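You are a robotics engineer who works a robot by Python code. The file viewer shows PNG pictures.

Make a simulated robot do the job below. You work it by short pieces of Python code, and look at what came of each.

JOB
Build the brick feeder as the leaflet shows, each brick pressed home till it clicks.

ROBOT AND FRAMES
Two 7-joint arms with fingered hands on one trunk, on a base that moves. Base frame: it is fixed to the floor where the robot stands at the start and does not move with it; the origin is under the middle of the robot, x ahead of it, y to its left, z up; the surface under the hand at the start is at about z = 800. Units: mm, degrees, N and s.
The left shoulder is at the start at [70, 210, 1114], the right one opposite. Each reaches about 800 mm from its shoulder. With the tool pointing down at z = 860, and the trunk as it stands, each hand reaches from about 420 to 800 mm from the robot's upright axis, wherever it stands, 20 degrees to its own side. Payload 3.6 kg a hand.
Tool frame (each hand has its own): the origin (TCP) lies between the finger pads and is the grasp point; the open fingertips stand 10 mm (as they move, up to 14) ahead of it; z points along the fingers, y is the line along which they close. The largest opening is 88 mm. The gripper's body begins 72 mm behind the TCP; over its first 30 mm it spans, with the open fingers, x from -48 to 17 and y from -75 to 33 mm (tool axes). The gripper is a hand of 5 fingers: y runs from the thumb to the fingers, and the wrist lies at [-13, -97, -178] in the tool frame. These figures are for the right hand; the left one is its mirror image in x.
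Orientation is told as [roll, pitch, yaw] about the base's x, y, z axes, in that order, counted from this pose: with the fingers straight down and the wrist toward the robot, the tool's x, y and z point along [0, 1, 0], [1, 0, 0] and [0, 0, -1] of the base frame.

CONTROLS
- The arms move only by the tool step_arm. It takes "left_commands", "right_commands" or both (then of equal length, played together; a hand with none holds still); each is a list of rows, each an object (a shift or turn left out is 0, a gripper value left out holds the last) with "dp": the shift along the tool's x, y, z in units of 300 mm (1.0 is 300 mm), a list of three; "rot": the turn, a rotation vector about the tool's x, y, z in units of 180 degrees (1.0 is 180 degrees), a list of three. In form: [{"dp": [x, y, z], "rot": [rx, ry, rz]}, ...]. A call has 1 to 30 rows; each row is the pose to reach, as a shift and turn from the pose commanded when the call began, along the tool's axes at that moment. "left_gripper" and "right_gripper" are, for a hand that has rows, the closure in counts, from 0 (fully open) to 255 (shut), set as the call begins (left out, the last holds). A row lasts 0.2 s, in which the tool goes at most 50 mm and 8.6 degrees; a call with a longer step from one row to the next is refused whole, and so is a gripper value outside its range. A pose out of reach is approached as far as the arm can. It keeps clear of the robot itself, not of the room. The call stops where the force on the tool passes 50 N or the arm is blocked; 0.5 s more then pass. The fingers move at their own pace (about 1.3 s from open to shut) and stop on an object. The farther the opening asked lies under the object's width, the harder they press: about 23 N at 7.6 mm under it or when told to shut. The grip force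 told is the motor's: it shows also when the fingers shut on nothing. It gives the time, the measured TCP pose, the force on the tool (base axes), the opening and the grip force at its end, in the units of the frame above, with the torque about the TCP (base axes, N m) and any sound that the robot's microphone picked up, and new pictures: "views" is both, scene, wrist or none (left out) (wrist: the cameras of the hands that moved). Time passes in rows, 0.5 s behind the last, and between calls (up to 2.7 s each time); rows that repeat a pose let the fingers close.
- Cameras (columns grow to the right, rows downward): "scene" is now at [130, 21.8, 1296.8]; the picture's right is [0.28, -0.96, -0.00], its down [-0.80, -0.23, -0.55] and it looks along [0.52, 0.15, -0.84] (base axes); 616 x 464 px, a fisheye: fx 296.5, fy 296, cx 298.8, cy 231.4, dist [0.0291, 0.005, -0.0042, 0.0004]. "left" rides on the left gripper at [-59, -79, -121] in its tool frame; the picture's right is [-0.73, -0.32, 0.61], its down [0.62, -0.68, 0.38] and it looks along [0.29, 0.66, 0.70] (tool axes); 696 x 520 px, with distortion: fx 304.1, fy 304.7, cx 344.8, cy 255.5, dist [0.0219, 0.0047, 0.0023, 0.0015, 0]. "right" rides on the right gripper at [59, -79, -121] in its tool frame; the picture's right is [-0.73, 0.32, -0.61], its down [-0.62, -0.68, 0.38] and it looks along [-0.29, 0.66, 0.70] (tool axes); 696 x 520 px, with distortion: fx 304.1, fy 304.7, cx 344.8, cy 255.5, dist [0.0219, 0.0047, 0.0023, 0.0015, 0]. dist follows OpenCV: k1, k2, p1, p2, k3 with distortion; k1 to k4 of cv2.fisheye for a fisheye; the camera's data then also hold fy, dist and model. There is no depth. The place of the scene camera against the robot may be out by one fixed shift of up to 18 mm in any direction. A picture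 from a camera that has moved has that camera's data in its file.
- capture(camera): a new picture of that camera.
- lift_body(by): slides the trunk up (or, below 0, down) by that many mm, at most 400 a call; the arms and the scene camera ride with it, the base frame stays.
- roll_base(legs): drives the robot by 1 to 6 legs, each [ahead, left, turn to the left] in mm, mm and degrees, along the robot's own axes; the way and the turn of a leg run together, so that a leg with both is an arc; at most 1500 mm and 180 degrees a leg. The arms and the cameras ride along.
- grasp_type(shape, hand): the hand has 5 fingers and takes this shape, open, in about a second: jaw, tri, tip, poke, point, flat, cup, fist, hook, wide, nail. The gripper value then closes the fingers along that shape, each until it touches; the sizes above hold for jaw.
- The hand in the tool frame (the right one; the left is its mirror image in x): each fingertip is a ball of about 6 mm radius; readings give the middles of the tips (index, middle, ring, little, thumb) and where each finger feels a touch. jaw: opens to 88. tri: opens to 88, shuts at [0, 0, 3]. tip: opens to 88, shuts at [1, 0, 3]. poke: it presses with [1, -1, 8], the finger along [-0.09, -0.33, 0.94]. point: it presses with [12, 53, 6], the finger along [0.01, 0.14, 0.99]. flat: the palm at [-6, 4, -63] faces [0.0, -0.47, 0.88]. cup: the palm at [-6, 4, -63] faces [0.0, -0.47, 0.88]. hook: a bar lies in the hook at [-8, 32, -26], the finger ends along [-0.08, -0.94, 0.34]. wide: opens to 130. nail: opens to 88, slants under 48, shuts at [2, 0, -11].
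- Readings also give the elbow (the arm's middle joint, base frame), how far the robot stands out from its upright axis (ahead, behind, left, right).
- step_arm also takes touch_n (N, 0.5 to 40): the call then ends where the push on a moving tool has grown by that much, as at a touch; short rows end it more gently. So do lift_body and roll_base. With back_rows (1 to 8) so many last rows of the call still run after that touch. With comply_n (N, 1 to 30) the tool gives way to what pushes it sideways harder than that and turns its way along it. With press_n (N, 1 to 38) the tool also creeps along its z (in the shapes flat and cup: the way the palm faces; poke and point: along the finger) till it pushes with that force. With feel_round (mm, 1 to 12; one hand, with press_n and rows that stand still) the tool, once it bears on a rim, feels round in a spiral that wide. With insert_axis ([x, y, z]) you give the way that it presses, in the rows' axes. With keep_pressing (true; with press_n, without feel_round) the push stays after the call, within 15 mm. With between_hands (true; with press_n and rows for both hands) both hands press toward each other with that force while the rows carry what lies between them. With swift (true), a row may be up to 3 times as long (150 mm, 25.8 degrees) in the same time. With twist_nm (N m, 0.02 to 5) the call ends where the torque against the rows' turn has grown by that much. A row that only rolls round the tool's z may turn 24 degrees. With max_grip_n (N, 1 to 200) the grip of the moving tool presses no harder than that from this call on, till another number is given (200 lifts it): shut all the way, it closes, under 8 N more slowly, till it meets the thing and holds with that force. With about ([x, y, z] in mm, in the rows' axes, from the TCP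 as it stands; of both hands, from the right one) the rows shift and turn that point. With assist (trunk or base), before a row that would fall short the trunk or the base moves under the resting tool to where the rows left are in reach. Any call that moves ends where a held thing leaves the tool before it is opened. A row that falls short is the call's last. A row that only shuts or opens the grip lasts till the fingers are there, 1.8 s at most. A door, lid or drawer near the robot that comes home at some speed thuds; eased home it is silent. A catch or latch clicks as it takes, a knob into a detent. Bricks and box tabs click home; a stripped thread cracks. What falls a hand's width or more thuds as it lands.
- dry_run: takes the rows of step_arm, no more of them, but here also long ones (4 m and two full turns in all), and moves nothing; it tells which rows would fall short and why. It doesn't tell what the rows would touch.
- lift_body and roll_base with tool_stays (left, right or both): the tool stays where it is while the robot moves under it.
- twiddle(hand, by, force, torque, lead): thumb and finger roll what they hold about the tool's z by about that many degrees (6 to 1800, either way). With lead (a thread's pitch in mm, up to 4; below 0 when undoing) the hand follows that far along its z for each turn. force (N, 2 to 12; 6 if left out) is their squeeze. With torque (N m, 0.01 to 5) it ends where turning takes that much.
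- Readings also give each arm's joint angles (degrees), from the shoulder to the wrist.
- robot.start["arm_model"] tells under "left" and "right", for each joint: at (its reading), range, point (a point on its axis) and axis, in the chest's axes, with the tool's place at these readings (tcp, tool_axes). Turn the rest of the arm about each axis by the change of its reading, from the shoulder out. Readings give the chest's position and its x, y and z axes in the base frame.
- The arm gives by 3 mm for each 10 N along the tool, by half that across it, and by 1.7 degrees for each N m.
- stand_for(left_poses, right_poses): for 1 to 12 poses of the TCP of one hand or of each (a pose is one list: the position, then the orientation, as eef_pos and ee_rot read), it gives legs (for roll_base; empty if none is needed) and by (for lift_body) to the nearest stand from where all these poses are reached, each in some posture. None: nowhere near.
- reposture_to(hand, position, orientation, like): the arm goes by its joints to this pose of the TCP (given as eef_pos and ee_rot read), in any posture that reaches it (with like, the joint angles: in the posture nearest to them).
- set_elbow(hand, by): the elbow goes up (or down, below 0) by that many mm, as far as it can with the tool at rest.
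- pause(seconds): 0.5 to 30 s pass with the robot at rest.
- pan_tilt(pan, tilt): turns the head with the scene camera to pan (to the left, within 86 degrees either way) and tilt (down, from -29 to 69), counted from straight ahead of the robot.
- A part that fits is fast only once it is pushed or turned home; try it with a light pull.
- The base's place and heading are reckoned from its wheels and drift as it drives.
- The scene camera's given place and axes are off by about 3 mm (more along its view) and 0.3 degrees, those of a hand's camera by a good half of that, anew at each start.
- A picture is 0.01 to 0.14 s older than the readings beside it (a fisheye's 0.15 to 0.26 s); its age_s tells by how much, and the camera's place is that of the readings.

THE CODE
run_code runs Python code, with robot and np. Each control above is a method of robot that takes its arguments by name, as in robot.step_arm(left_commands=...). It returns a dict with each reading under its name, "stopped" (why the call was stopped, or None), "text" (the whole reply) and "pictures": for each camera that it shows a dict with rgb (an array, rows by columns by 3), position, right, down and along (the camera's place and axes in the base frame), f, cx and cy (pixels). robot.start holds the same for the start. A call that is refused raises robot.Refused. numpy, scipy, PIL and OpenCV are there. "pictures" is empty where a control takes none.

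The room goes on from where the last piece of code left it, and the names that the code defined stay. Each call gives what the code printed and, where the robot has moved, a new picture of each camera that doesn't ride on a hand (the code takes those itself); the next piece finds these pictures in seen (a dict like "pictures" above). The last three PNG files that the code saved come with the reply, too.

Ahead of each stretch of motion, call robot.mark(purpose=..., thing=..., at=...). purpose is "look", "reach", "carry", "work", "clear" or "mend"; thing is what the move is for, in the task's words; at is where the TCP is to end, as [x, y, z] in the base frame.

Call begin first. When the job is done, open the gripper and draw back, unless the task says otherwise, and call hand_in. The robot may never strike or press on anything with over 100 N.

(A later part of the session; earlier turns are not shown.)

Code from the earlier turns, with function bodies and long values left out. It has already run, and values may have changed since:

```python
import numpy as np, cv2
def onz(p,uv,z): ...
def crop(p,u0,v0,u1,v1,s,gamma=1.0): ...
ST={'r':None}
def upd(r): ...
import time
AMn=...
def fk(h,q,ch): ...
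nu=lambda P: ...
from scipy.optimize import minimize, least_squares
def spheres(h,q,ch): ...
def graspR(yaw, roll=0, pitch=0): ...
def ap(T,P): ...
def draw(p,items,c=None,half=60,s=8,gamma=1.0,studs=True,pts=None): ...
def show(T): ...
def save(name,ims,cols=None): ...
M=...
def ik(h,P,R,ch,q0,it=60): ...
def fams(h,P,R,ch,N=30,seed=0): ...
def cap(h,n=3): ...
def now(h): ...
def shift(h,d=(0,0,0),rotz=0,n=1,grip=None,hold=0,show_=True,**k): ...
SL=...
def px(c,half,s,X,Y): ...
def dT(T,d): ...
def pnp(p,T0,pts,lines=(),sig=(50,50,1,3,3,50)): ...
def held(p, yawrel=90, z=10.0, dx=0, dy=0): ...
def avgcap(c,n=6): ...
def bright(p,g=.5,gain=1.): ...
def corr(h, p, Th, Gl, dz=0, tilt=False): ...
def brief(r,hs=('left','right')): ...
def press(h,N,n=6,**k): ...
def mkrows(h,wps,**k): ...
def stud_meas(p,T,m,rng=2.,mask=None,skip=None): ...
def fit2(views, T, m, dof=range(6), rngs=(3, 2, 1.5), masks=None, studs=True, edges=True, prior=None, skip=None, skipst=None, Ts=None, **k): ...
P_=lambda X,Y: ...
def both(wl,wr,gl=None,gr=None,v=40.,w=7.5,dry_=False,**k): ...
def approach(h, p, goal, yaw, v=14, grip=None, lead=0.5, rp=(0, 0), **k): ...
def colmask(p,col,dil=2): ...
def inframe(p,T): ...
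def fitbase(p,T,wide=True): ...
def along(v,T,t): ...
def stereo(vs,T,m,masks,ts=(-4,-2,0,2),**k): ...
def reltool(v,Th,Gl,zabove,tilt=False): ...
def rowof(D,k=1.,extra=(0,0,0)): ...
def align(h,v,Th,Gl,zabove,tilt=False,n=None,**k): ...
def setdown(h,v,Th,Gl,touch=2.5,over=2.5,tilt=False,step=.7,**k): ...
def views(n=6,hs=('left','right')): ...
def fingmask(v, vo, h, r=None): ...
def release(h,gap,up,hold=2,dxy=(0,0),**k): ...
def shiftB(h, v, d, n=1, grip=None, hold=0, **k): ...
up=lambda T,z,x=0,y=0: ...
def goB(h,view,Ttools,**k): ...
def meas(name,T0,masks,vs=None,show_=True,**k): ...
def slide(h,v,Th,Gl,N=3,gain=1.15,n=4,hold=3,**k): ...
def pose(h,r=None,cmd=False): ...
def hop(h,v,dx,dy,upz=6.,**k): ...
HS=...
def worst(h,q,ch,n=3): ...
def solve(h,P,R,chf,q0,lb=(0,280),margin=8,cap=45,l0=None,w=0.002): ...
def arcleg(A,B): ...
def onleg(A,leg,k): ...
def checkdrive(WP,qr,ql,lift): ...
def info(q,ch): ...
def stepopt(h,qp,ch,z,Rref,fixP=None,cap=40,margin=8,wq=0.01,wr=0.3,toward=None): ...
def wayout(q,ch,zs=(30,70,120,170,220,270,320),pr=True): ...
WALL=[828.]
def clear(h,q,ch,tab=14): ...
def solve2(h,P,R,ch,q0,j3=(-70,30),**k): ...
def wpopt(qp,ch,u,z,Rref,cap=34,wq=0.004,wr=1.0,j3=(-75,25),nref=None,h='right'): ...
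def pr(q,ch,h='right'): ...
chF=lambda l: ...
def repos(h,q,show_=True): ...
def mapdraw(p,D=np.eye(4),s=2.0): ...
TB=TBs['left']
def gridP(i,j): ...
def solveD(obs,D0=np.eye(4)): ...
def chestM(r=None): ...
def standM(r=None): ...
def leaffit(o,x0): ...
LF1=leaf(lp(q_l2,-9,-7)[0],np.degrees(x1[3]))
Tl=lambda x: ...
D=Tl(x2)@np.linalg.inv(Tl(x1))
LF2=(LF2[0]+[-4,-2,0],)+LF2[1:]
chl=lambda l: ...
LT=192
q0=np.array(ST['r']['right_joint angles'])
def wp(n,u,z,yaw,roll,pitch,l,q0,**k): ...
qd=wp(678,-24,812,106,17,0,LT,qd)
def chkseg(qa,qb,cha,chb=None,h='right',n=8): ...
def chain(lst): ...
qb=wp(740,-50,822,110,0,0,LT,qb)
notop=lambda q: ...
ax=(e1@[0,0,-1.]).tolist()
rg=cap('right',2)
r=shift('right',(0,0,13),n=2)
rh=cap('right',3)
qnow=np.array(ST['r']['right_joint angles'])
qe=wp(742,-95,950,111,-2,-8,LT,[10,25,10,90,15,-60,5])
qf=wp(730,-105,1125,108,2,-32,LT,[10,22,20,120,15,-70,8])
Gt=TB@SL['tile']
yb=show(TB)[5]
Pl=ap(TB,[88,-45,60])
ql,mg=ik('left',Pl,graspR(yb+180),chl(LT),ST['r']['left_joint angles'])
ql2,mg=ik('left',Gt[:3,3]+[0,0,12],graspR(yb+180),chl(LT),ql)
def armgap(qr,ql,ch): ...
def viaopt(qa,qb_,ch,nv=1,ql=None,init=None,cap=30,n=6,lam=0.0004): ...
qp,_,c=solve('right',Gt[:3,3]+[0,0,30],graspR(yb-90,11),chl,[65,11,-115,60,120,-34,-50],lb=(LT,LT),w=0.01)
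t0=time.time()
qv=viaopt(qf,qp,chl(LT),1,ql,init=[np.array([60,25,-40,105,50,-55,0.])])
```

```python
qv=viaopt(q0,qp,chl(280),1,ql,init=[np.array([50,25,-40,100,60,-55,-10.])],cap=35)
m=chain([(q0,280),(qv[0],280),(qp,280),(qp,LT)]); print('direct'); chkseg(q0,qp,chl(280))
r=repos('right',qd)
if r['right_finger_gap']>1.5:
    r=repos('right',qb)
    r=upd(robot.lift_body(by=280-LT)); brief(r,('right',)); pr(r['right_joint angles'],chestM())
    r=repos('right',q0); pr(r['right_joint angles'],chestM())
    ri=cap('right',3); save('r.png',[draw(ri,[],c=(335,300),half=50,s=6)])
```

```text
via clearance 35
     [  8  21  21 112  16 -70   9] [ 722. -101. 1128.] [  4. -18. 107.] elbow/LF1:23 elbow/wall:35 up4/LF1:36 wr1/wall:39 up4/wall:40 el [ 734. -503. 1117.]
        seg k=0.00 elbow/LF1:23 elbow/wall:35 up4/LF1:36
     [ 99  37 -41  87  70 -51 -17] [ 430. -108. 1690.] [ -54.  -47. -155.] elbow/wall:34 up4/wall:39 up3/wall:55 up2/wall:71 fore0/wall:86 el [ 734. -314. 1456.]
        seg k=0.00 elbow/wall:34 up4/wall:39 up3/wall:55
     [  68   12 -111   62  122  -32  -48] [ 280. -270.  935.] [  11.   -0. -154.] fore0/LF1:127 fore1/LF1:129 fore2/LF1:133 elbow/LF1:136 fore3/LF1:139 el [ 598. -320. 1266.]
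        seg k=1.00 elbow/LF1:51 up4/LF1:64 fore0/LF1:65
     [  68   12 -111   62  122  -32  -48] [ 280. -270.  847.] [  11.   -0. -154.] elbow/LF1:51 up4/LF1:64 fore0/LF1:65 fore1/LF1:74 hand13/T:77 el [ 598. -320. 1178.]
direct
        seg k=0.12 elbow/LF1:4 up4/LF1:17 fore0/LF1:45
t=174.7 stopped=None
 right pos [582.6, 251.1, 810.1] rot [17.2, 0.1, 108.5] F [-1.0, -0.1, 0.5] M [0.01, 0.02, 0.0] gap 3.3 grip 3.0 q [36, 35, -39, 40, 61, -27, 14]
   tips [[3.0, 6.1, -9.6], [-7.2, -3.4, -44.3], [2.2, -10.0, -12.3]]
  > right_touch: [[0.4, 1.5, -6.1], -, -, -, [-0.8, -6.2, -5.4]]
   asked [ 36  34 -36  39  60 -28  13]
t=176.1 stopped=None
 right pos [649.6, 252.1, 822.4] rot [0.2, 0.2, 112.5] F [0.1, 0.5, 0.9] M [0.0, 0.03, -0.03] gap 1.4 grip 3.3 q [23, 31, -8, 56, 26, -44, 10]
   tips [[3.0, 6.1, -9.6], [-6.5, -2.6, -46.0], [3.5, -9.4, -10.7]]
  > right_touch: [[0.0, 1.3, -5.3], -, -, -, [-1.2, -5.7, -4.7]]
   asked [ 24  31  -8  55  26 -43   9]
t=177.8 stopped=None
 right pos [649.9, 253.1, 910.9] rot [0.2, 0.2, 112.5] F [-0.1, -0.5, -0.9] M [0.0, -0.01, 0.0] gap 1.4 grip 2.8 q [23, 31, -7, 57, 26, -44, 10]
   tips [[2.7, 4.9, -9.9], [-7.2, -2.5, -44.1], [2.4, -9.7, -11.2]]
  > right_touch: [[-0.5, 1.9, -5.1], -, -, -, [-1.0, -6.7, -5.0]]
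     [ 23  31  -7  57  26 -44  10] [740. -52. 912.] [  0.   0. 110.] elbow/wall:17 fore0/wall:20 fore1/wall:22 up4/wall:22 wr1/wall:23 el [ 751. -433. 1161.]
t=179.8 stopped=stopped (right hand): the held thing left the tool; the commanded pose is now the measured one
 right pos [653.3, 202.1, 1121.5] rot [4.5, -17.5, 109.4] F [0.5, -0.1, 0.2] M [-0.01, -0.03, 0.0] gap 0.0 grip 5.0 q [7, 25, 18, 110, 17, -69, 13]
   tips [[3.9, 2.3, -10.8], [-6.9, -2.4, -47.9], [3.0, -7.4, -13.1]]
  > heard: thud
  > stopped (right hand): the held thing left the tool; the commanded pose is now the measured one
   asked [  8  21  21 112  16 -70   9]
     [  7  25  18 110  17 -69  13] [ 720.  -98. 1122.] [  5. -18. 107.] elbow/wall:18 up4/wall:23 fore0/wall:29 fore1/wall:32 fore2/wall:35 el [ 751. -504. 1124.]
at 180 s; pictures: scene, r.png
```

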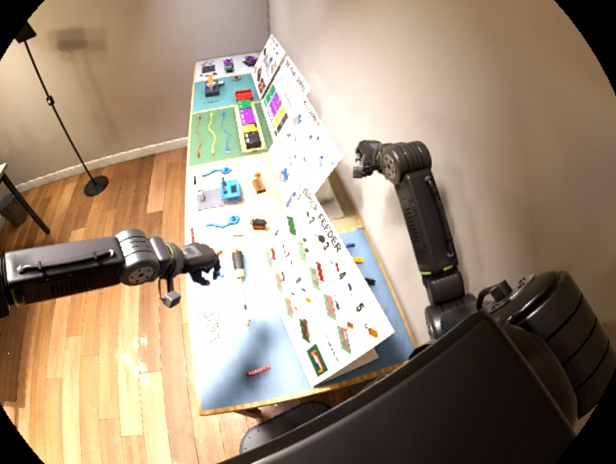

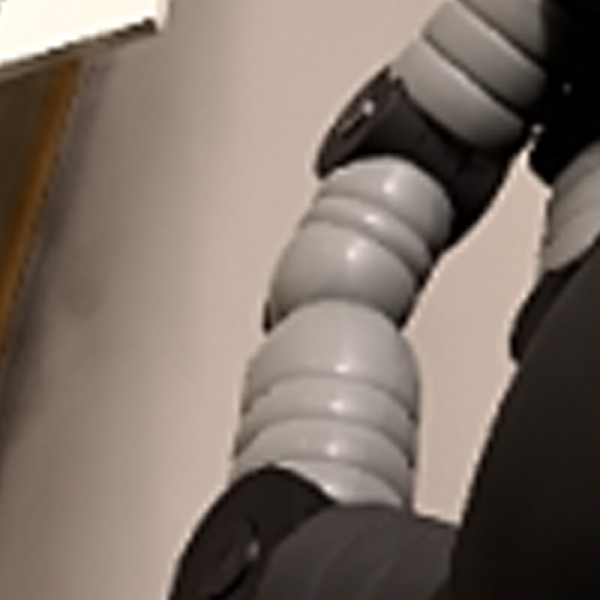

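```python
pr_=robot.capture(camera='right')
ps_=robot.capture(camera='scene')
print(type(pr_), pr_.keys() if hasattr(pr_,'keys') else None)
import inspect
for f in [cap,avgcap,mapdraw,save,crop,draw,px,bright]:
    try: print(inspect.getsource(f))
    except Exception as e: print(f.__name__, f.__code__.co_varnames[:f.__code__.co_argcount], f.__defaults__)
```

```text
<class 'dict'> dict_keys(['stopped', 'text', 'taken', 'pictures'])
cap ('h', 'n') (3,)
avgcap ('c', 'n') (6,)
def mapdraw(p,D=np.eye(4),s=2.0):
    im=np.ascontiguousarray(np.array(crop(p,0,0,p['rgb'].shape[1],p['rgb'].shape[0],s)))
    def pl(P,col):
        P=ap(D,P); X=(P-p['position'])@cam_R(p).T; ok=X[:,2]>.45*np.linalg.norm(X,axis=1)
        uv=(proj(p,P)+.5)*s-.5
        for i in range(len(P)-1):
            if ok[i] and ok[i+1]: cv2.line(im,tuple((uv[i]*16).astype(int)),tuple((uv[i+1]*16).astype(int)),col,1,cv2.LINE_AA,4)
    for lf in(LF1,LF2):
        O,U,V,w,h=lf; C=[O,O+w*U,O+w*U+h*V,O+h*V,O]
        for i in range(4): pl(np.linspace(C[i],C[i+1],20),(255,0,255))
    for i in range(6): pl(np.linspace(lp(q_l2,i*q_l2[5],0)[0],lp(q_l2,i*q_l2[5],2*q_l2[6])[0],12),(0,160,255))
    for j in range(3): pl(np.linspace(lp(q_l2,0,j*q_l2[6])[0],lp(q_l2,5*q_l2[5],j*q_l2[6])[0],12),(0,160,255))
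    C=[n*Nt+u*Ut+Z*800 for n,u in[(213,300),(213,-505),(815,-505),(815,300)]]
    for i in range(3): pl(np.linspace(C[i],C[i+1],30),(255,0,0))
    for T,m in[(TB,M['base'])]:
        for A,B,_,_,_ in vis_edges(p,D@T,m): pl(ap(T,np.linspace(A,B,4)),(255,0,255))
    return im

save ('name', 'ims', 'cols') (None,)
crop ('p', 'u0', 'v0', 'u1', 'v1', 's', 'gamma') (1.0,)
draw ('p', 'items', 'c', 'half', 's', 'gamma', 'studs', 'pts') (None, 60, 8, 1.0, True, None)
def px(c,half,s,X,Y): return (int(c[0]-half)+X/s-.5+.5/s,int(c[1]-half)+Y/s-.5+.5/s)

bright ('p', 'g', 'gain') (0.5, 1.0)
at 180 s; pictures: none, as the robot has not moved
```

```python
pR=cap('right',4); pS=avgcap('scene',6); pL=cap('left',3)
print(pR['position'],pR['along'])
save('a',[mapdraw(pR,D,2.0)]); save('b',[mapdraw(pS,D,2.0)])
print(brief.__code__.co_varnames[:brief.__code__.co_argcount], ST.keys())
```

```text
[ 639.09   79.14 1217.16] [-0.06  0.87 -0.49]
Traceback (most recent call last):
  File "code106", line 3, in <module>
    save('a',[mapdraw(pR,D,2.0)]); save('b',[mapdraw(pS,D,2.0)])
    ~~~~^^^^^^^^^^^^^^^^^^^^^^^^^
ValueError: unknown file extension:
at 180 s; pictures: none, as the robot has not moved
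```

```python
save('a.png',[mapdraw(pR,D,2.0)]); save('b.png',[mapdraw(pS,D,2.0)])
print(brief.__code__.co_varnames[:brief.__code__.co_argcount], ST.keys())
```

```text
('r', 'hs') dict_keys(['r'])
at 180 s; pictures: a.png, b.png
```

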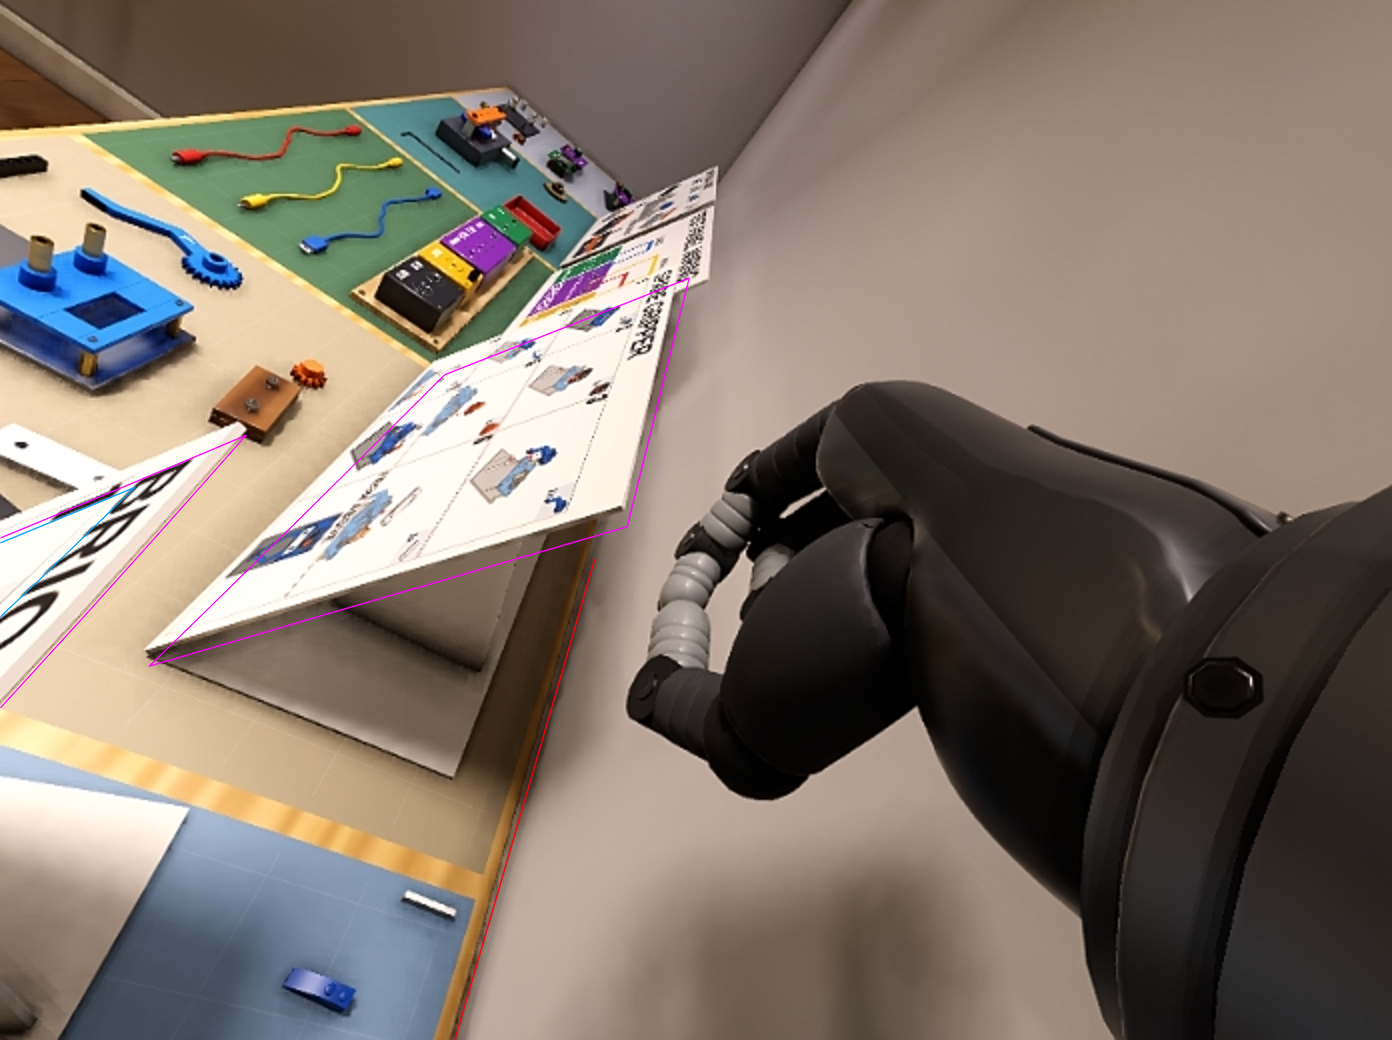

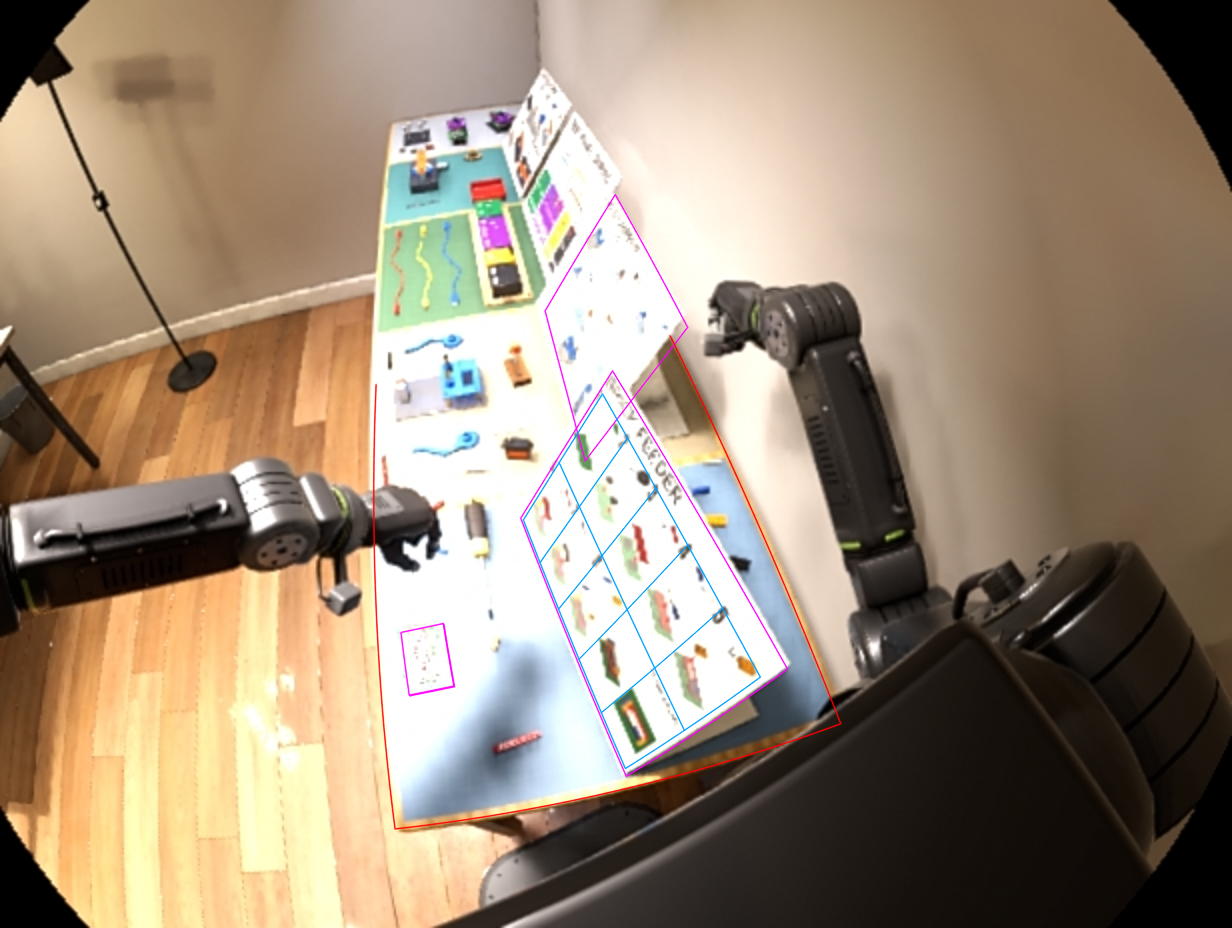

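```python
pR=cap('right',8)
a=crop(pR,190,430,240,470,20); 
b=crop(pS,335,215,385,255,20)
save('a.png',[a]); save('b.png',[b])
Di=np.linalg.inv(D)
for uv in [(202,446),(227,457),(214.5,452),(160,495)]:
    P=onz(pR,np.array(uv,float),801); Pm=ap(Di,P[None])[0] if P.ndim==1 else ap(Di,P); print(uv,P,Pm,nu(Pm))
print(M['tile'].keys() if hasattr(M['tile'],'keys') else M['tile'])
```

```text
(202, 446) [[665.91 263.74 801.  ]] [[717.28 253.46 801.  ]] [[759. -47.]]
(227, 457) [[696.64 276.2  801.  ]] [[748.55 264.5  801.  ]] [[792. -49.]]
(214.5, 452) [[681.48 269.56 801.  ]] [[733.1  258.55 801.  ]] [[776. -48.]]
(160, 495) [[668.91 209.75 801.  ]] [[717.79 199.39 801.  ]] [[739. -97.]]
dict_keys(['E', 'st', 'l', 'w', 'h'])
at 180 s; pictures: a.png, b.png
```

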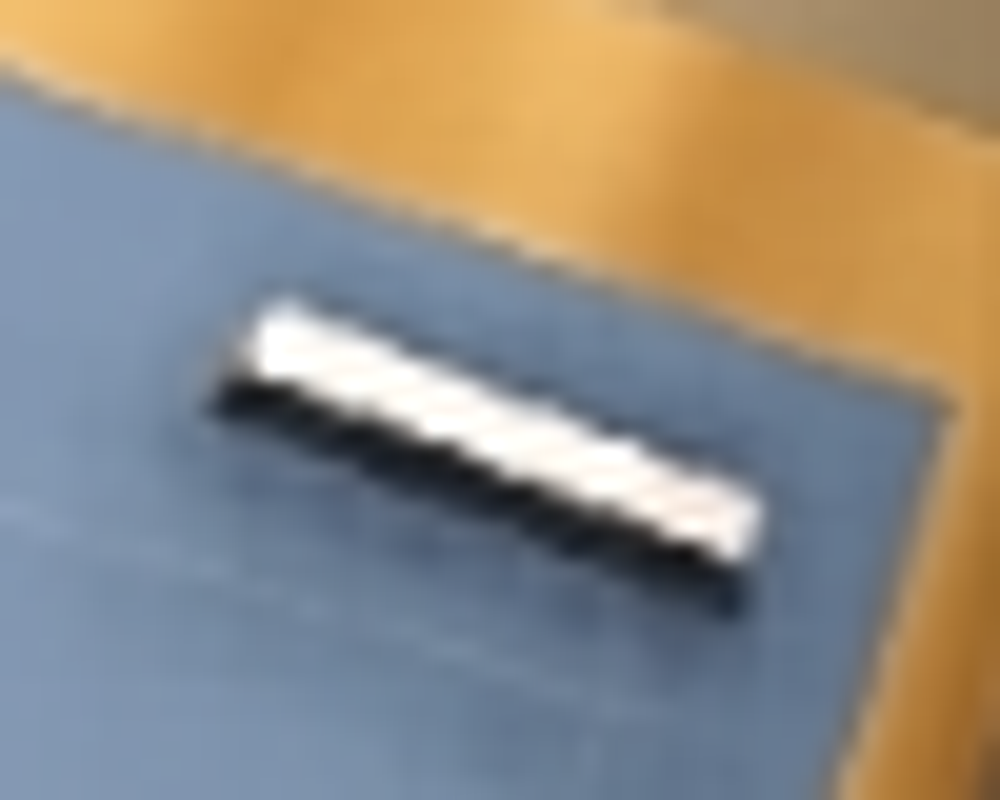

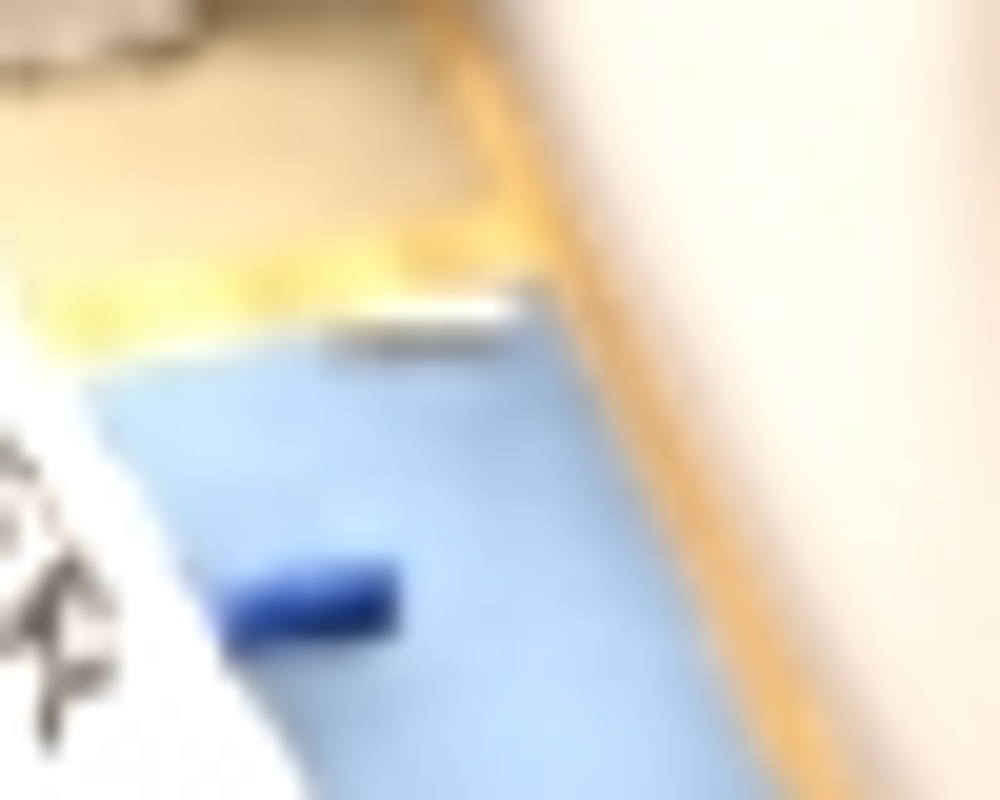

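```python
import inspect
names='cap avgcap inframe xyT T4 ap dT up show nu graspR fit fit2 pnp stereo meas colmask handmask fingmask mkN mk mkL3 notop fitbase views upd brief pose go dry both goB shift shiftB approach down align setdown slide release hop press cnt fk ik fams chest chestM standM chl mkch clear worst pr solve solve2 wp chkseg chain viaopt armgap repos arcleg checkdrive leaffit gridP solveD'.split()
miss=[]
for n in names:
    f=globals().get(n)
    if f is None: print('NO',n); continue
    try: s=inspect.getsource(f); print(s)
    except Exception as e: miss.append(n+str(inspect.signature(f))[:150] if callable(f) else n)
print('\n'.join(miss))
```

```text
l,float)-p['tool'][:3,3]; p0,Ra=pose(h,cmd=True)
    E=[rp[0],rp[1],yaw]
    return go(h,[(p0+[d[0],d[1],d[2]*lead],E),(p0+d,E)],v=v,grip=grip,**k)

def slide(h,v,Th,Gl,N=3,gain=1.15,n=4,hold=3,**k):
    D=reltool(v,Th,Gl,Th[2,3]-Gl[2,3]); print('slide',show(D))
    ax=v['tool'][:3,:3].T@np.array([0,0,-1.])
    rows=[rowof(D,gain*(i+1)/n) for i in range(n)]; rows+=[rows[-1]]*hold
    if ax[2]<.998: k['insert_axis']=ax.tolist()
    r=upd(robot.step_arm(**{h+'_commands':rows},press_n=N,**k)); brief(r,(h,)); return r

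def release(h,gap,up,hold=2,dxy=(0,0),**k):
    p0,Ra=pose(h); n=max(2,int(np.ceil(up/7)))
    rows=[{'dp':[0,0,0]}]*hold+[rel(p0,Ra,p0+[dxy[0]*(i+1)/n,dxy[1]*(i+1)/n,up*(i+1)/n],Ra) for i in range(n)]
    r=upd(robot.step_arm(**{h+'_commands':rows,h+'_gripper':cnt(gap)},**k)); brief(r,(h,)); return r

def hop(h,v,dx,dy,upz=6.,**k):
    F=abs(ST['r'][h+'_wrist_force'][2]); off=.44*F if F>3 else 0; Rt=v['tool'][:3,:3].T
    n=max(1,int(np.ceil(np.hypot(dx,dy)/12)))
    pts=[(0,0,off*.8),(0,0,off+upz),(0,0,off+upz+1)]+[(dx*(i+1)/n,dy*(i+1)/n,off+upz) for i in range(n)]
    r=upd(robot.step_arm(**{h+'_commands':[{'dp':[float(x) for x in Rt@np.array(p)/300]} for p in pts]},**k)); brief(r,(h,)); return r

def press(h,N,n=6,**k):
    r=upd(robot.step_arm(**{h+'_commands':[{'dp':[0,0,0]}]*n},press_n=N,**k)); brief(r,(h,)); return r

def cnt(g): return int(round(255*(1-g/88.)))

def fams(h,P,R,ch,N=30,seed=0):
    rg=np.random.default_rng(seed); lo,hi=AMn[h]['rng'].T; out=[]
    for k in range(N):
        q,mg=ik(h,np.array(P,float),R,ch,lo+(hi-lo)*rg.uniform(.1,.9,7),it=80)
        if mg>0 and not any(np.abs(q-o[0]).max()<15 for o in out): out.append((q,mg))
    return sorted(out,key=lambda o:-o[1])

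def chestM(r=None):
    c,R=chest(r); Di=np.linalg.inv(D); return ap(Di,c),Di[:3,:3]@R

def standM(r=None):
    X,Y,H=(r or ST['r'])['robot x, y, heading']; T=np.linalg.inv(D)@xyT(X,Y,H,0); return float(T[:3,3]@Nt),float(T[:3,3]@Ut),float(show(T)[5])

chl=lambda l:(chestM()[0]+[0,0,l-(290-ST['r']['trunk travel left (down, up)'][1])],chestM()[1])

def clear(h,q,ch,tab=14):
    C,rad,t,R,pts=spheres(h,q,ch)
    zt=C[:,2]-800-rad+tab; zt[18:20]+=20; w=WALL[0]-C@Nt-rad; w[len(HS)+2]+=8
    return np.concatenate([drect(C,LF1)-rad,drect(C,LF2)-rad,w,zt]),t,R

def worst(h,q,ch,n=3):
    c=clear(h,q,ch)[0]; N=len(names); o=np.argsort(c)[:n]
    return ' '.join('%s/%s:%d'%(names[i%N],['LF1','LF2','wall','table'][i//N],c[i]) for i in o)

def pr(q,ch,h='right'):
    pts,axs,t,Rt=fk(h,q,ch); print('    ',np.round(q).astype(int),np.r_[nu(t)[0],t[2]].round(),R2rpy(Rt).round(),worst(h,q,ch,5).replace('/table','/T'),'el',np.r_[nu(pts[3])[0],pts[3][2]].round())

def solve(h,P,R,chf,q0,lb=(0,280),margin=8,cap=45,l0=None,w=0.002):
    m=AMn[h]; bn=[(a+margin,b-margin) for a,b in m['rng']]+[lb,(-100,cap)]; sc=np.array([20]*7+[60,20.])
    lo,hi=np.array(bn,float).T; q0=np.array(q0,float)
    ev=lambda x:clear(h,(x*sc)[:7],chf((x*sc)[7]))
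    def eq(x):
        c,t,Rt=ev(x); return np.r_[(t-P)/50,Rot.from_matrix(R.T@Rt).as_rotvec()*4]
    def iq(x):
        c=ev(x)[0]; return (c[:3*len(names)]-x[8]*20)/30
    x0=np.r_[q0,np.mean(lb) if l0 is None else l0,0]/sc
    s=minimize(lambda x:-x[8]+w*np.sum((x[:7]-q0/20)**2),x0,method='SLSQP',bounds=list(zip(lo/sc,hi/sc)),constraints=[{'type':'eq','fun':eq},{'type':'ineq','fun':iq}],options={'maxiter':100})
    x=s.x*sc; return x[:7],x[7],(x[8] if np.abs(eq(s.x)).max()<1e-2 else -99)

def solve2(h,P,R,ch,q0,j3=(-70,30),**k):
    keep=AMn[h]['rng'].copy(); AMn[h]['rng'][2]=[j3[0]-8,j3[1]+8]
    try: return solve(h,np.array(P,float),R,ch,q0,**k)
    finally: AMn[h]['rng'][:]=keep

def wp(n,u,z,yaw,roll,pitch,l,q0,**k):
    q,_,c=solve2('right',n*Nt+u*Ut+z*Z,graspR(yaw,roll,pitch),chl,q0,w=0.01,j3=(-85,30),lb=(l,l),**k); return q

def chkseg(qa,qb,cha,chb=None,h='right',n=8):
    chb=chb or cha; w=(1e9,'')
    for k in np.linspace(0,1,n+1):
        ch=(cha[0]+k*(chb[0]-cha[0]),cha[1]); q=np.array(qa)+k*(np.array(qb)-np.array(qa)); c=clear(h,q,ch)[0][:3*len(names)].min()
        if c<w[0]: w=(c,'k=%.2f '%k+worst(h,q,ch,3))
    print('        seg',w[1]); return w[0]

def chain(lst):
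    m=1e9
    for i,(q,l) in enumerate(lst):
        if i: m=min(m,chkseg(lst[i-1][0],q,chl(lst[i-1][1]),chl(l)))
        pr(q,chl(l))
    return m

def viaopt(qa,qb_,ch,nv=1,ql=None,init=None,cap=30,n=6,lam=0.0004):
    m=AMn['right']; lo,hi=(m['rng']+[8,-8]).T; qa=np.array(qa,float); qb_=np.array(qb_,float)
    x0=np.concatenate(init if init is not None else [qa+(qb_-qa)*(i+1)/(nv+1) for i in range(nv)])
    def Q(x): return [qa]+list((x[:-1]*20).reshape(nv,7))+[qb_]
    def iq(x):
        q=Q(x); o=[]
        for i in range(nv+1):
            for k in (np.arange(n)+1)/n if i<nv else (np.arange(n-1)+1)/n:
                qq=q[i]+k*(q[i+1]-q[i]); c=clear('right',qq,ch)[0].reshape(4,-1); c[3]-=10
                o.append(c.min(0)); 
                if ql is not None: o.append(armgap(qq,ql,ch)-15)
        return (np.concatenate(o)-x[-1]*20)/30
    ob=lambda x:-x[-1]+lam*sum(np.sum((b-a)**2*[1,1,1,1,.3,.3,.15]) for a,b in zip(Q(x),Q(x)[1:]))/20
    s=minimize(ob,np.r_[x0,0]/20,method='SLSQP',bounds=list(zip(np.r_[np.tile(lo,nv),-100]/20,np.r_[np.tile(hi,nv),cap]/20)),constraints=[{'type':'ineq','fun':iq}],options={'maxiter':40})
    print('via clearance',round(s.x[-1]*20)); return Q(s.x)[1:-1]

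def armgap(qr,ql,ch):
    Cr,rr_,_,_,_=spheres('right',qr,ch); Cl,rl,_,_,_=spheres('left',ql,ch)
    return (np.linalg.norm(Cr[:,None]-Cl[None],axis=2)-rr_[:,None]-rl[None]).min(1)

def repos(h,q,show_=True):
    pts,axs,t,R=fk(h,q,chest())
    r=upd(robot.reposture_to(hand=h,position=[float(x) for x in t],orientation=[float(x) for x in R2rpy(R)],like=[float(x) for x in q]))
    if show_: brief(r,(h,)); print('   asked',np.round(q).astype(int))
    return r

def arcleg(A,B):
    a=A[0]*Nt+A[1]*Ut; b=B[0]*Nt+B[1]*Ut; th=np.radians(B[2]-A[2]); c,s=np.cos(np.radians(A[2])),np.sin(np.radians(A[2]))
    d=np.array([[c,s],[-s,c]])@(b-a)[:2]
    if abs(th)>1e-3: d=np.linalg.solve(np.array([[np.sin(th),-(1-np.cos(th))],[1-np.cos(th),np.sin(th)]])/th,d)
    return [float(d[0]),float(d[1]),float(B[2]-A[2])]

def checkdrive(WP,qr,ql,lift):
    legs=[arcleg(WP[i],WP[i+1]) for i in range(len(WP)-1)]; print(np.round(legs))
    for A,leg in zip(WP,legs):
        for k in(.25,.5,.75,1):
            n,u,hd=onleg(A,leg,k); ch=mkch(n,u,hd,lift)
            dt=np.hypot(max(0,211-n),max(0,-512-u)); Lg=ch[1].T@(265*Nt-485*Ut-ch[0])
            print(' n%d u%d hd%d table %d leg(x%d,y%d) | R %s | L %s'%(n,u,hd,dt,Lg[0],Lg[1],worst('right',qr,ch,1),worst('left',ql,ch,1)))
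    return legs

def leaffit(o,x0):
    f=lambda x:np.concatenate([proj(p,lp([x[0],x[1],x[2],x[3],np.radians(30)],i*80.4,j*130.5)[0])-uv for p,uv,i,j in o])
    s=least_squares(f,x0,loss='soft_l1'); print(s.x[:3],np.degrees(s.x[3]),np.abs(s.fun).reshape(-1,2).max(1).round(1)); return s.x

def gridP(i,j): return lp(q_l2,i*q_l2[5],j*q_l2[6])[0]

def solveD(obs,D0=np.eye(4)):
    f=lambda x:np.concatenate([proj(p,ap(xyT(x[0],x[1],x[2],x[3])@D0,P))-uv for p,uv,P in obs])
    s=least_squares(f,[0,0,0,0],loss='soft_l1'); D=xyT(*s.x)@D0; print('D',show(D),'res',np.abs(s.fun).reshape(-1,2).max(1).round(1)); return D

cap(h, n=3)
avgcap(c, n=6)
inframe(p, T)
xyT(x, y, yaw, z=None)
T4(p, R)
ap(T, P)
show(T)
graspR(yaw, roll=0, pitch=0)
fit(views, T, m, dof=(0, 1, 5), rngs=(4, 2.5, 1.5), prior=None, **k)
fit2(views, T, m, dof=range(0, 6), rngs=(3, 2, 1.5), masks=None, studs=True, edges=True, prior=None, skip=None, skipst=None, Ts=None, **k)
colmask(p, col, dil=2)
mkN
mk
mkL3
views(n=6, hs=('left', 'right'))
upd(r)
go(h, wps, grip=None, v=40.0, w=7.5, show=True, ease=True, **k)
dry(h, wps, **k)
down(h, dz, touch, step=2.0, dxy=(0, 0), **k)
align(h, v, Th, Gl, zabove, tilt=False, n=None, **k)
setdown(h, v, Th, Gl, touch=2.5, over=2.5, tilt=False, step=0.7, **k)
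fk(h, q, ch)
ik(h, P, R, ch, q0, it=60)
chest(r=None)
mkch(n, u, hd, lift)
at 180 s; pictures: none, as the robot has not moved
```

```python
print(WALL, [round(float(x)) for x in nu(LF1[0])[0]], LF1[0][2], nu(LF1[0]+LF1[3]*LF1[1]+LF1[4]*LF1[2]), (LF1[0]+LF1[4]*LF1[2])[2], nu(LF2[0]),nu(LF2[0]+LF2[3]*LF2[1]),nu(LF2[0]+LF2[4]*LF2[2]))
print(standM(), ST['r']['trunk travel left (down, up)'])
qn=np.array(ST['r']['right_joint angles']); pr(qn,chl(280))
for l in (280,230,192):
  for n_,yaw,roll in[(772,111,0),(772,111,-6),(772,111,6),(768,100,0)]:
    try:
        q=wp(n_,-48,809,yaw,roll,0,l,[24,31,-8,55,26,-43,9]); print(l,n_,yaw,roll); pr(q,chl(l))
    except Exception as e: print(e)
```

```text
[829] [452, -75] 805.2348399130901 [[ 664. -467.]] 1065.0424610484217 [[578. 435.]] [[575.  15.]] [[728. 434.]]
(450.38437282257854, -725.3183094328054, 128.06) [-930.0, 10.0]
     [  7  25  18 110  17 -69  13] [ 720.  -98. 1122.] [  5. -18. 107.] slide/LF2:18 worst/LF2:23 release/LF2:29 hop/LF2:32 press/LF2:35 el [ 751. -504. 1124.]
280 772 111 0
     [ 38  23   5  11  33 -17 -25] [771. -73. 816.] [ -3.  -0. 109.] align/LF2:4 mk/LF2:10 upd/LF2:12 handmask/LF2:12 stereo/LF2:17 el [ 704. -379. 1189.]
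280 772 111 -6
     [ 39  23  -8  11  29 -17 -13] [762. -69. 816.] [ -7.   1. 112.] align/LF2:21 mk/LF2:25 upd/LF2:25 handmask/LF2:27 go/LF2:31 el [ 694. -376. 1189.]
280 772 111 6
     [ 39  24   6  11  43 -20 -31] [761. -67. 825.] [  3.   0. 108.] align/LF2:0 mk/LF2:14 handmask/LF2:15 pnp/LF2:16 chestM/LF2:17 el [ 707. -376. 1192.]
280 768 100 0
     [ 39  21  -4  11  22 -17   2] [748. -70. 812.] [ -1.   1. 102.] mk/LF2:30 align/LF2:30 upd/LF2:32 pose/LF1:32 brief/LF1:33 el [ 689. -376. 1187.]
230 772 111 0
     [ 36  20  30  27  15 -33 -30] [772. -48. 809.] [ -0.  -0. 111.] align/LF2:-7 mk/LF2:6 handmask/LF2:7 upd/LF1:8 pnp/LF2:9 el [ 700. -389. 1127.]
230 772 111 -6
     [ 33  29 -17  32  29 -28   3] [772. -48. 809.] [ -6.   0. 111.] align/LF2:8 mk/LF2:13 upd/LF2:14 handmask/LF2:15 go/LF2:20 el [ 730. -398. 1129.]
230 772 111 6
     [ 42  24  30  13  29 -30 -41] [772. -48. 809.] [  6.   0. 111.] align/LF2:-23 chestM/LF2:-6 pnp/LF2:-4 stereo/LF2:-1 chest/LF2:0 el [ 719. -369. 1156.]
230 768 100 0
     [ 31  27  -8  33  20 -31  15] [768. -48. 809.] [ -0.   0. 100.] mk/LF2:9 upd/LF2:11 align/LF2:12 handmask/LF2:14 upd/LF1:19 el [ 722. -402. 1123.]
192 772 111 0
     [ 26  30  -3  46  31 -40  -3] [772. -48. 809.] [  0.   0. 111.] align/LF2:-10 mk/LF2:6 chestM/LF2:7 handmask/LF2:7 chest/LF2:8 el [ 746. -421. 1080.]
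192 772 111 -6
     [ 27  34 -16  49  26 -39  10] [772. -48. 809.] [ -6.   0. 111.] align/LF2:8 release/LF2:8 hop/LF2:10 slide/LF2:10 press/LF2:12 el [ 758. -420. 1087.]
192 772 111 6
     [ 31  19  30  42  21 -46 -27] [772. -48. 809.] [  6.   0. 111.] align/LF2:-25 upd/LF1:-20 release/LF1:-7 chestM/LF2:-6 pnp/LF2:-4 el [ 704. -408. 1074.]
192 768 100 0
     [ 26  29  -5  49  18 -42  19] [768. -48. 809.] [ -0.  -0. 100.] mk/LF2:9 upd/LF2:11 align/LF2:12 handmask/LF2:14 upd/LF1:14 el [ 742. -424. 1075.]
at 180 s; pictures: none, as the robot has not moved
```

```python
C,rad,t,R,pts=spheres('right',qn,chl(280)); print(len(C),len(HS)); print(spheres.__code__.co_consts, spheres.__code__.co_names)
Ct=(C-t)@R
for i,(c,r_) in enumerate(zip(Ct,rad)): print(i,c.round(0),r_)
```

```text
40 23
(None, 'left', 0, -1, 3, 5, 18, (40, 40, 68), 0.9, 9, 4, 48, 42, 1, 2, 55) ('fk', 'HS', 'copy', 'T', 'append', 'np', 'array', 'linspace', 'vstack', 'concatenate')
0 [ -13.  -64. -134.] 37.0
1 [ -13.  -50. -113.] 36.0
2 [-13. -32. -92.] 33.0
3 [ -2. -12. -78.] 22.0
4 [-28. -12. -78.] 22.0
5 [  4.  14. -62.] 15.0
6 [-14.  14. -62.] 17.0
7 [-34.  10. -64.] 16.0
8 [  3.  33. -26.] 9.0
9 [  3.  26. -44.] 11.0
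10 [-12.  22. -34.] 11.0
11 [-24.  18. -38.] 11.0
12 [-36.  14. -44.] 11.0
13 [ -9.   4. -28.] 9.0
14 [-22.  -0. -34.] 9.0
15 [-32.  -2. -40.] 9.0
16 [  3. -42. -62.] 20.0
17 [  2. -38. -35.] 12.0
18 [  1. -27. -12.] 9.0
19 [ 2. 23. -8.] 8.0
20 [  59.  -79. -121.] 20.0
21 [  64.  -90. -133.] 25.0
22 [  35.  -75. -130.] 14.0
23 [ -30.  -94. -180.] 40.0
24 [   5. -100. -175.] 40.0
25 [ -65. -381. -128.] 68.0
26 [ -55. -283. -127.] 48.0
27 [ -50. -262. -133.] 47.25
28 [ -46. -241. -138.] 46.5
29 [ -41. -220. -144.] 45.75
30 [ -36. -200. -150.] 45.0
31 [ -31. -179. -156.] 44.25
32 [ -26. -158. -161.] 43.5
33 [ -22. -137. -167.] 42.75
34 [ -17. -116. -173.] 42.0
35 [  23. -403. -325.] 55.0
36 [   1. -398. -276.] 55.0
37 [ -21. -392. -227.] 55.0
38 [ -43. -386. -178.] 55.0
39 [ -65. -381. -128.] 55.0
at 180 s; pictures: none, as the robot has not moved
```

```python
names=['h%d'%i for i in range(18)]+['thumb','index','cam','cam2','stalk','wrA','wrB','elbow']+['fa%d'%i for i in range(9)]+['ua%d'%i for i in range(5)]
print(len(names)); pr(qn,chl(280))
for l in (230,192):
  for n_,yaw,roll in[(772,111,0),(772,111,-6),(772,111,6),(768,100,0)]:
        q=wp(n_,-48,809,yaw,roll,0,l,[24,31,-8,55,26,-43,9]); print(l,n_,yaw,roll); pr(q,chl(l))
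```

```text
40
     [  7  25  18 110  17 -69  13] [ 720.  -98. 1122.] [  5. -18. 107.] elbow/wall:18 ua4/wall:23 fa0/wall:29 fa1/wall:32 fa2/wall:35 el [ 751. -504. 1124.]
230 772 111 0
     [ 36  20  30  27  15 -33 -30] [772. -48. 809.] [ -0.  -0. 111.] wrA/wall:-7 h7/wall:6 h4/wall:7 elbow/LF1:8 h0/wall:9 el [ 700. -389. 1127.]
230 772 111 -6
     [ 33  29 -17  32  29 -28   3] [772. -48. 809.] [ -6.   0. 111.] wrA/wall:8 h7/wall:13 h12/wall:14 h4/wall:15 h15/wall:20 el [ 730. -398. 1129.]
230 772 111 6
     [ 42  24  30  13  29 -30 -41] [772. -48. 809.] [  6.   0. 111.] wrA/wall:-23 fa8/wall:-6 h0/wall:-4 h1/wall:-1 fa7/wall:0 el [ 719. -369. 1156.]
230 768 100 0
     [ 31  27  -8  33  20 -31  15] [768. -48. 809.] [ -0.   0. 100.] h7/wall:9 h12/wall:11 wrA/wall:12 h4/wall:14 elbow/LF1:19 el [ 722. -402. 1123.]
192 772 111 0
     [ 26  30  -3  46  31 -40  -3] [772. -48. 809.] [  0.   0. 111.] wrA/wall:-10 h7/wall:6 fa8/wall:7 h4/wall:7 fa7/wall:8 el [ 746. -421. 1080.]
192 772 111 -6
     [ 27  34 -16  49  26 -39  10] [772. -48. 809.] [ -6.   0. 111.] wrA/wall:8 fa0/wall:8 fa1/wall:10 elbow/wall:10 fa2/wall:12 el [ 758. -420. 1087.]
192 772 111 6
     [ 31  19  30  42  21 -46 -27] [772. -48. 809.] [  6.   0. 111.] wrA/wall:-25 elbow/LF1:-20 ua4/LF1:-7 fa8/wall:-6 h0/wall:-4 el [ 704. -408. 1074.]
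192 768 100 0
     [ 26  29  -5  49  18 -42  19] [768. -48. 809.] [ -0.  -0. 100.] h7/wall:9 h12/wall:11 wrA/wall:12 h4/wall:14 elbow/LF1:14 el [ 742. -424. 1075.]
at 180 s; pictures: none, as the robot has not moved
```

```python
qT=wp(770,-50,809,110,-9,0,215,[30,30,-15,40,27,-33,6]); pr(qT,chl(215)); pr(qT,chl(280))
print(chain([(qn,280),(qT,280),(qT,215)]))
qa_=np.array([8,23,14,91,15,-63,5.])
print(chain([(qn,280),(qa_,280),(qT,280)]))
for k in np.linspace(0,1,7): pr(qn+k*(qT-qn),chl(280))
```

```text
[ 29  30 -15  42  19 -35  13] [770. -50. 809.] [ -9.   0. 110.] h12/wall:18 h7/wall:18 h4/wall:22 wrA/wall:22 elbow/LF1:22 el [ 739. -413. 1105.]
     [ 29  30 -15  42  19 -35  13] [770. -50. 874.] [ -9.   0. 110.] h12/wall:18 h7/wall:18 h4/wall:22 wrA/wall:22 h15/wall:24 el [ 739. -413. 1170.]
     [  7  25  18 110  17 -69  13] [ 720.  -98. 1122.] [  5. -18. 107.] elbow/wall:18 ua4/wall:23 fa0/wall:29 fa1/wall:32 fa2/wall:35 el [ 751. -504. 1124.]
        seg k=0.62 cam2/LF1:5 cam/LF1:15 h9/LF2:24
     [ 29  30 -15  42  19 -35  13] [770. -50. 874.] [ -9.   0. 110.] h12/wall:18 h7/wall:18 h4/wall:22 wrA/wall:22 h15/wall:24 el [ 739. -413. 1170.]
        seg k=0.00 h12/wall:18 h7/wall:18 h4/wall:22
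     [ 29  30 -15  42  19 -35  13] [770. -50. 809.] [ -9.   0. 110.] h12/wall:18 h7/wall:18 h4/wall:22 wrA/wall:22 elbow/LF1:22 el [ 739. -413. 1105.]
5.5712843019223754
     [  7  25  18 110  17 -69  13] [ 720.  -98. 1122.] [  5. -18. 107.] elbow/wall:18 ua4/wall:23 fa0/wall:29 fa1/wall:32 fa2/wall:35 el [ 751. -504. 1124.]
        seg k=0.00 elbow/wall:18 ua4/wall:23 fa0/wall:29
     [  8  23  14  91  15 -63   5] [ 740. -102.  995.] [ -2.  -4. 110.] elbow/wall:28 elbow/LF1:30 wrA/wall:31 ua4/wall:33 fa0/wall:33 el [ 740. -502. 1120.]
        seg k=0.38 cam2/LF1:7 cam/LF1:20 elbow/wall:29
     [ 29  30 -15  42  19 -35  13] [770. -50. 874.] [ -9.   0. 110.] h12/wall:18 h7/wall:18 h4/wall:22 wrA/wall:22 h15/wall:24 el [ 739. -413. 1170.]
7.031890554384411
     [  7  25  18 110  17 -69  13] [ 720.  -98. 1122.] [  5. -18. 107.] elbow/wall:18 ua4/wall:23 fa0/wall:29 fa1/wall:32 fa2/wall:35 el [ 751. -504. 1124.]
     [ 11  26  12  99  17 -63  13] [ 710.  -72. 1077.] [  4. -14. 108.] elbow/wall:20 ua4/wall:25 fa0/wall:33 fa1/wall:36 elbow/LF1:38 el [ 748. -487. 1129.]
     [ 14  27   7  88  18 -58  13] [ 705.  -54. 1031.] [  3. -11. 110.] elbow/wall:22 ua4/wall:27 h8/LF2:33 fa0/wall:36 index/LF2:37 el [ 746. -471. 1136.]
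     [ 18  27   1  76  18 -52  13] [706. -43. 986.] [  1.  -8. 110.] h8/LF2:18 cam2/LF1:22 cam/LF1:23 h9/LF2:24 elbow/wall:24 el [ 744. -455. 1143.]
     [ 21  28  -4  65  18 -46  13] [717. -39. 943.] [ -1.  -5. 111.] cam2/LF1:5 cam/LF1:19 elbow/wall:26 h9/LF2:28 h5/LF2:31 el [ 742. -440. 1152.]
     [ 25  29 -10  54  18 -41  13] [738. -42. 905.] [ -5.  -2. 111.] elbow/wall:28 cam2/LF1:31 fa0/wall:32 ua4/wall:33 fa1/wall:35 el [ 741. -426. 1161.]
     [ 29  30 -15  42  19 -35  13] [770. -50. 874.] [ -9.   0. 110.] h12/wall:18 h7/wall:18 h4/wall:22 wrA/wall:22 h15/wall:24 el [ 739. -413. 1170.]
at 180 s; pictures: none, as the robot has not moved
```

```python
qv=wp(757,-80,985,110,-3,-3,280,[14,26,5,80,17,-57,9]); 
m=chain([(qn,280),(qv,280),(qT,280)])
if m>=15:
    tt=ap(D,fk('right',qT,chl(280))[2])
    robot.mark(purpose='mend',thing='white 1x4 tile (dropped)',at=[float(x) for x in tt])
    r=upd(robot.grasp_type(shape='tip',hand='right')); brief(r,('right',))
    repos('right',qv); p1=cap('right',4)
    repos('right',qT); p2=cap('right',6)
    save('a.png',[mapdraw(p1,D,1.5)]); save('b.png',[mapdraw(p2,D,2)])
```

```text
[  7  25  18 110  17 -69  13] [ 720.  -98. 1122.] [  5. -18. 107.] elbow/wall:18 ua4/wall:23 fa0/wall:29 fa1/wall:32 fa2/wall:35 el [ 751. -504. 1124.]
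        seg k=1.00 wrA/wall:16 elbow/wall:16 fa0/wall:19
     [ 13  27  10  82  18 -60   5] [757. -80. 985.] [ -3.  -3. 110.] wrA/wall:16 elbow/wall:16 fa0/wall:19 fa1/wall:21 ua4/wall:21 el [ 753. -478. 1135.]
        seg k=0.00 wrA/wall:16 elbow/wall:16 fa0/wall:19
     [ 29  30 -15  42  19 -35  13] [770. -50. 874.] [ -9.   0. 110.] h12/wall:18 h7/wall:18 h4/wall:22 wrA/wall:22 h15/wall:24 el [ 739. -413. 1170.]
t=181.0 stopped=None
 right pos [653.3, 201.7, 1121.4] rot [4.5, -17.5, 109.5] F [0.5, -1.0, -0.5] M [-0.01, 0.04, 0.0] gap 76.3 grip 0.1 q [7, 25, 18, 110, 17, -69, 13]
   tips [[0.4, 48.4, 0.9], [-6.6, -3.7, -39.8], [-0.6, -47.2, 1.9]]
t=182.4 stopped=None
 right pos [678.8, 232.8, 986.8] rot [-2.9, -3.0, 112.9] F [-0.1, 0.3, -1.0] M [0.01, -0.01, -0.01] gap 83.3 grip 0.1 q [12, 27, 11, 83, 18, -60, 5]
   tips [[-0.4, 50.1, 1.5], [-7.2, -2.4, -39.6], [-0.1, -51.6, 1.7]]
   asked [ 13  27  10  82  18 -60   5]
t=183.9 stopped=None
 right pos [678.4, 264.3, 874.9] rot [-8.7, 0.2, 112.6] F [-0.7, 0.2, -0.2] M [-0.01, 0.03, 0.03] gap 83.3 grip 0.0 q [27, 30, -14, 45, 18, -36, 12]
   tips [[-0.2, 48.7, 1.5], [-7.2, -2.4, -39.6], [-0.1, -51.6, 1.7]]
   asked [ 29  30 -15  42  19 -35  13]
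at 184 s; pictures: scene, a.png, b.png
```

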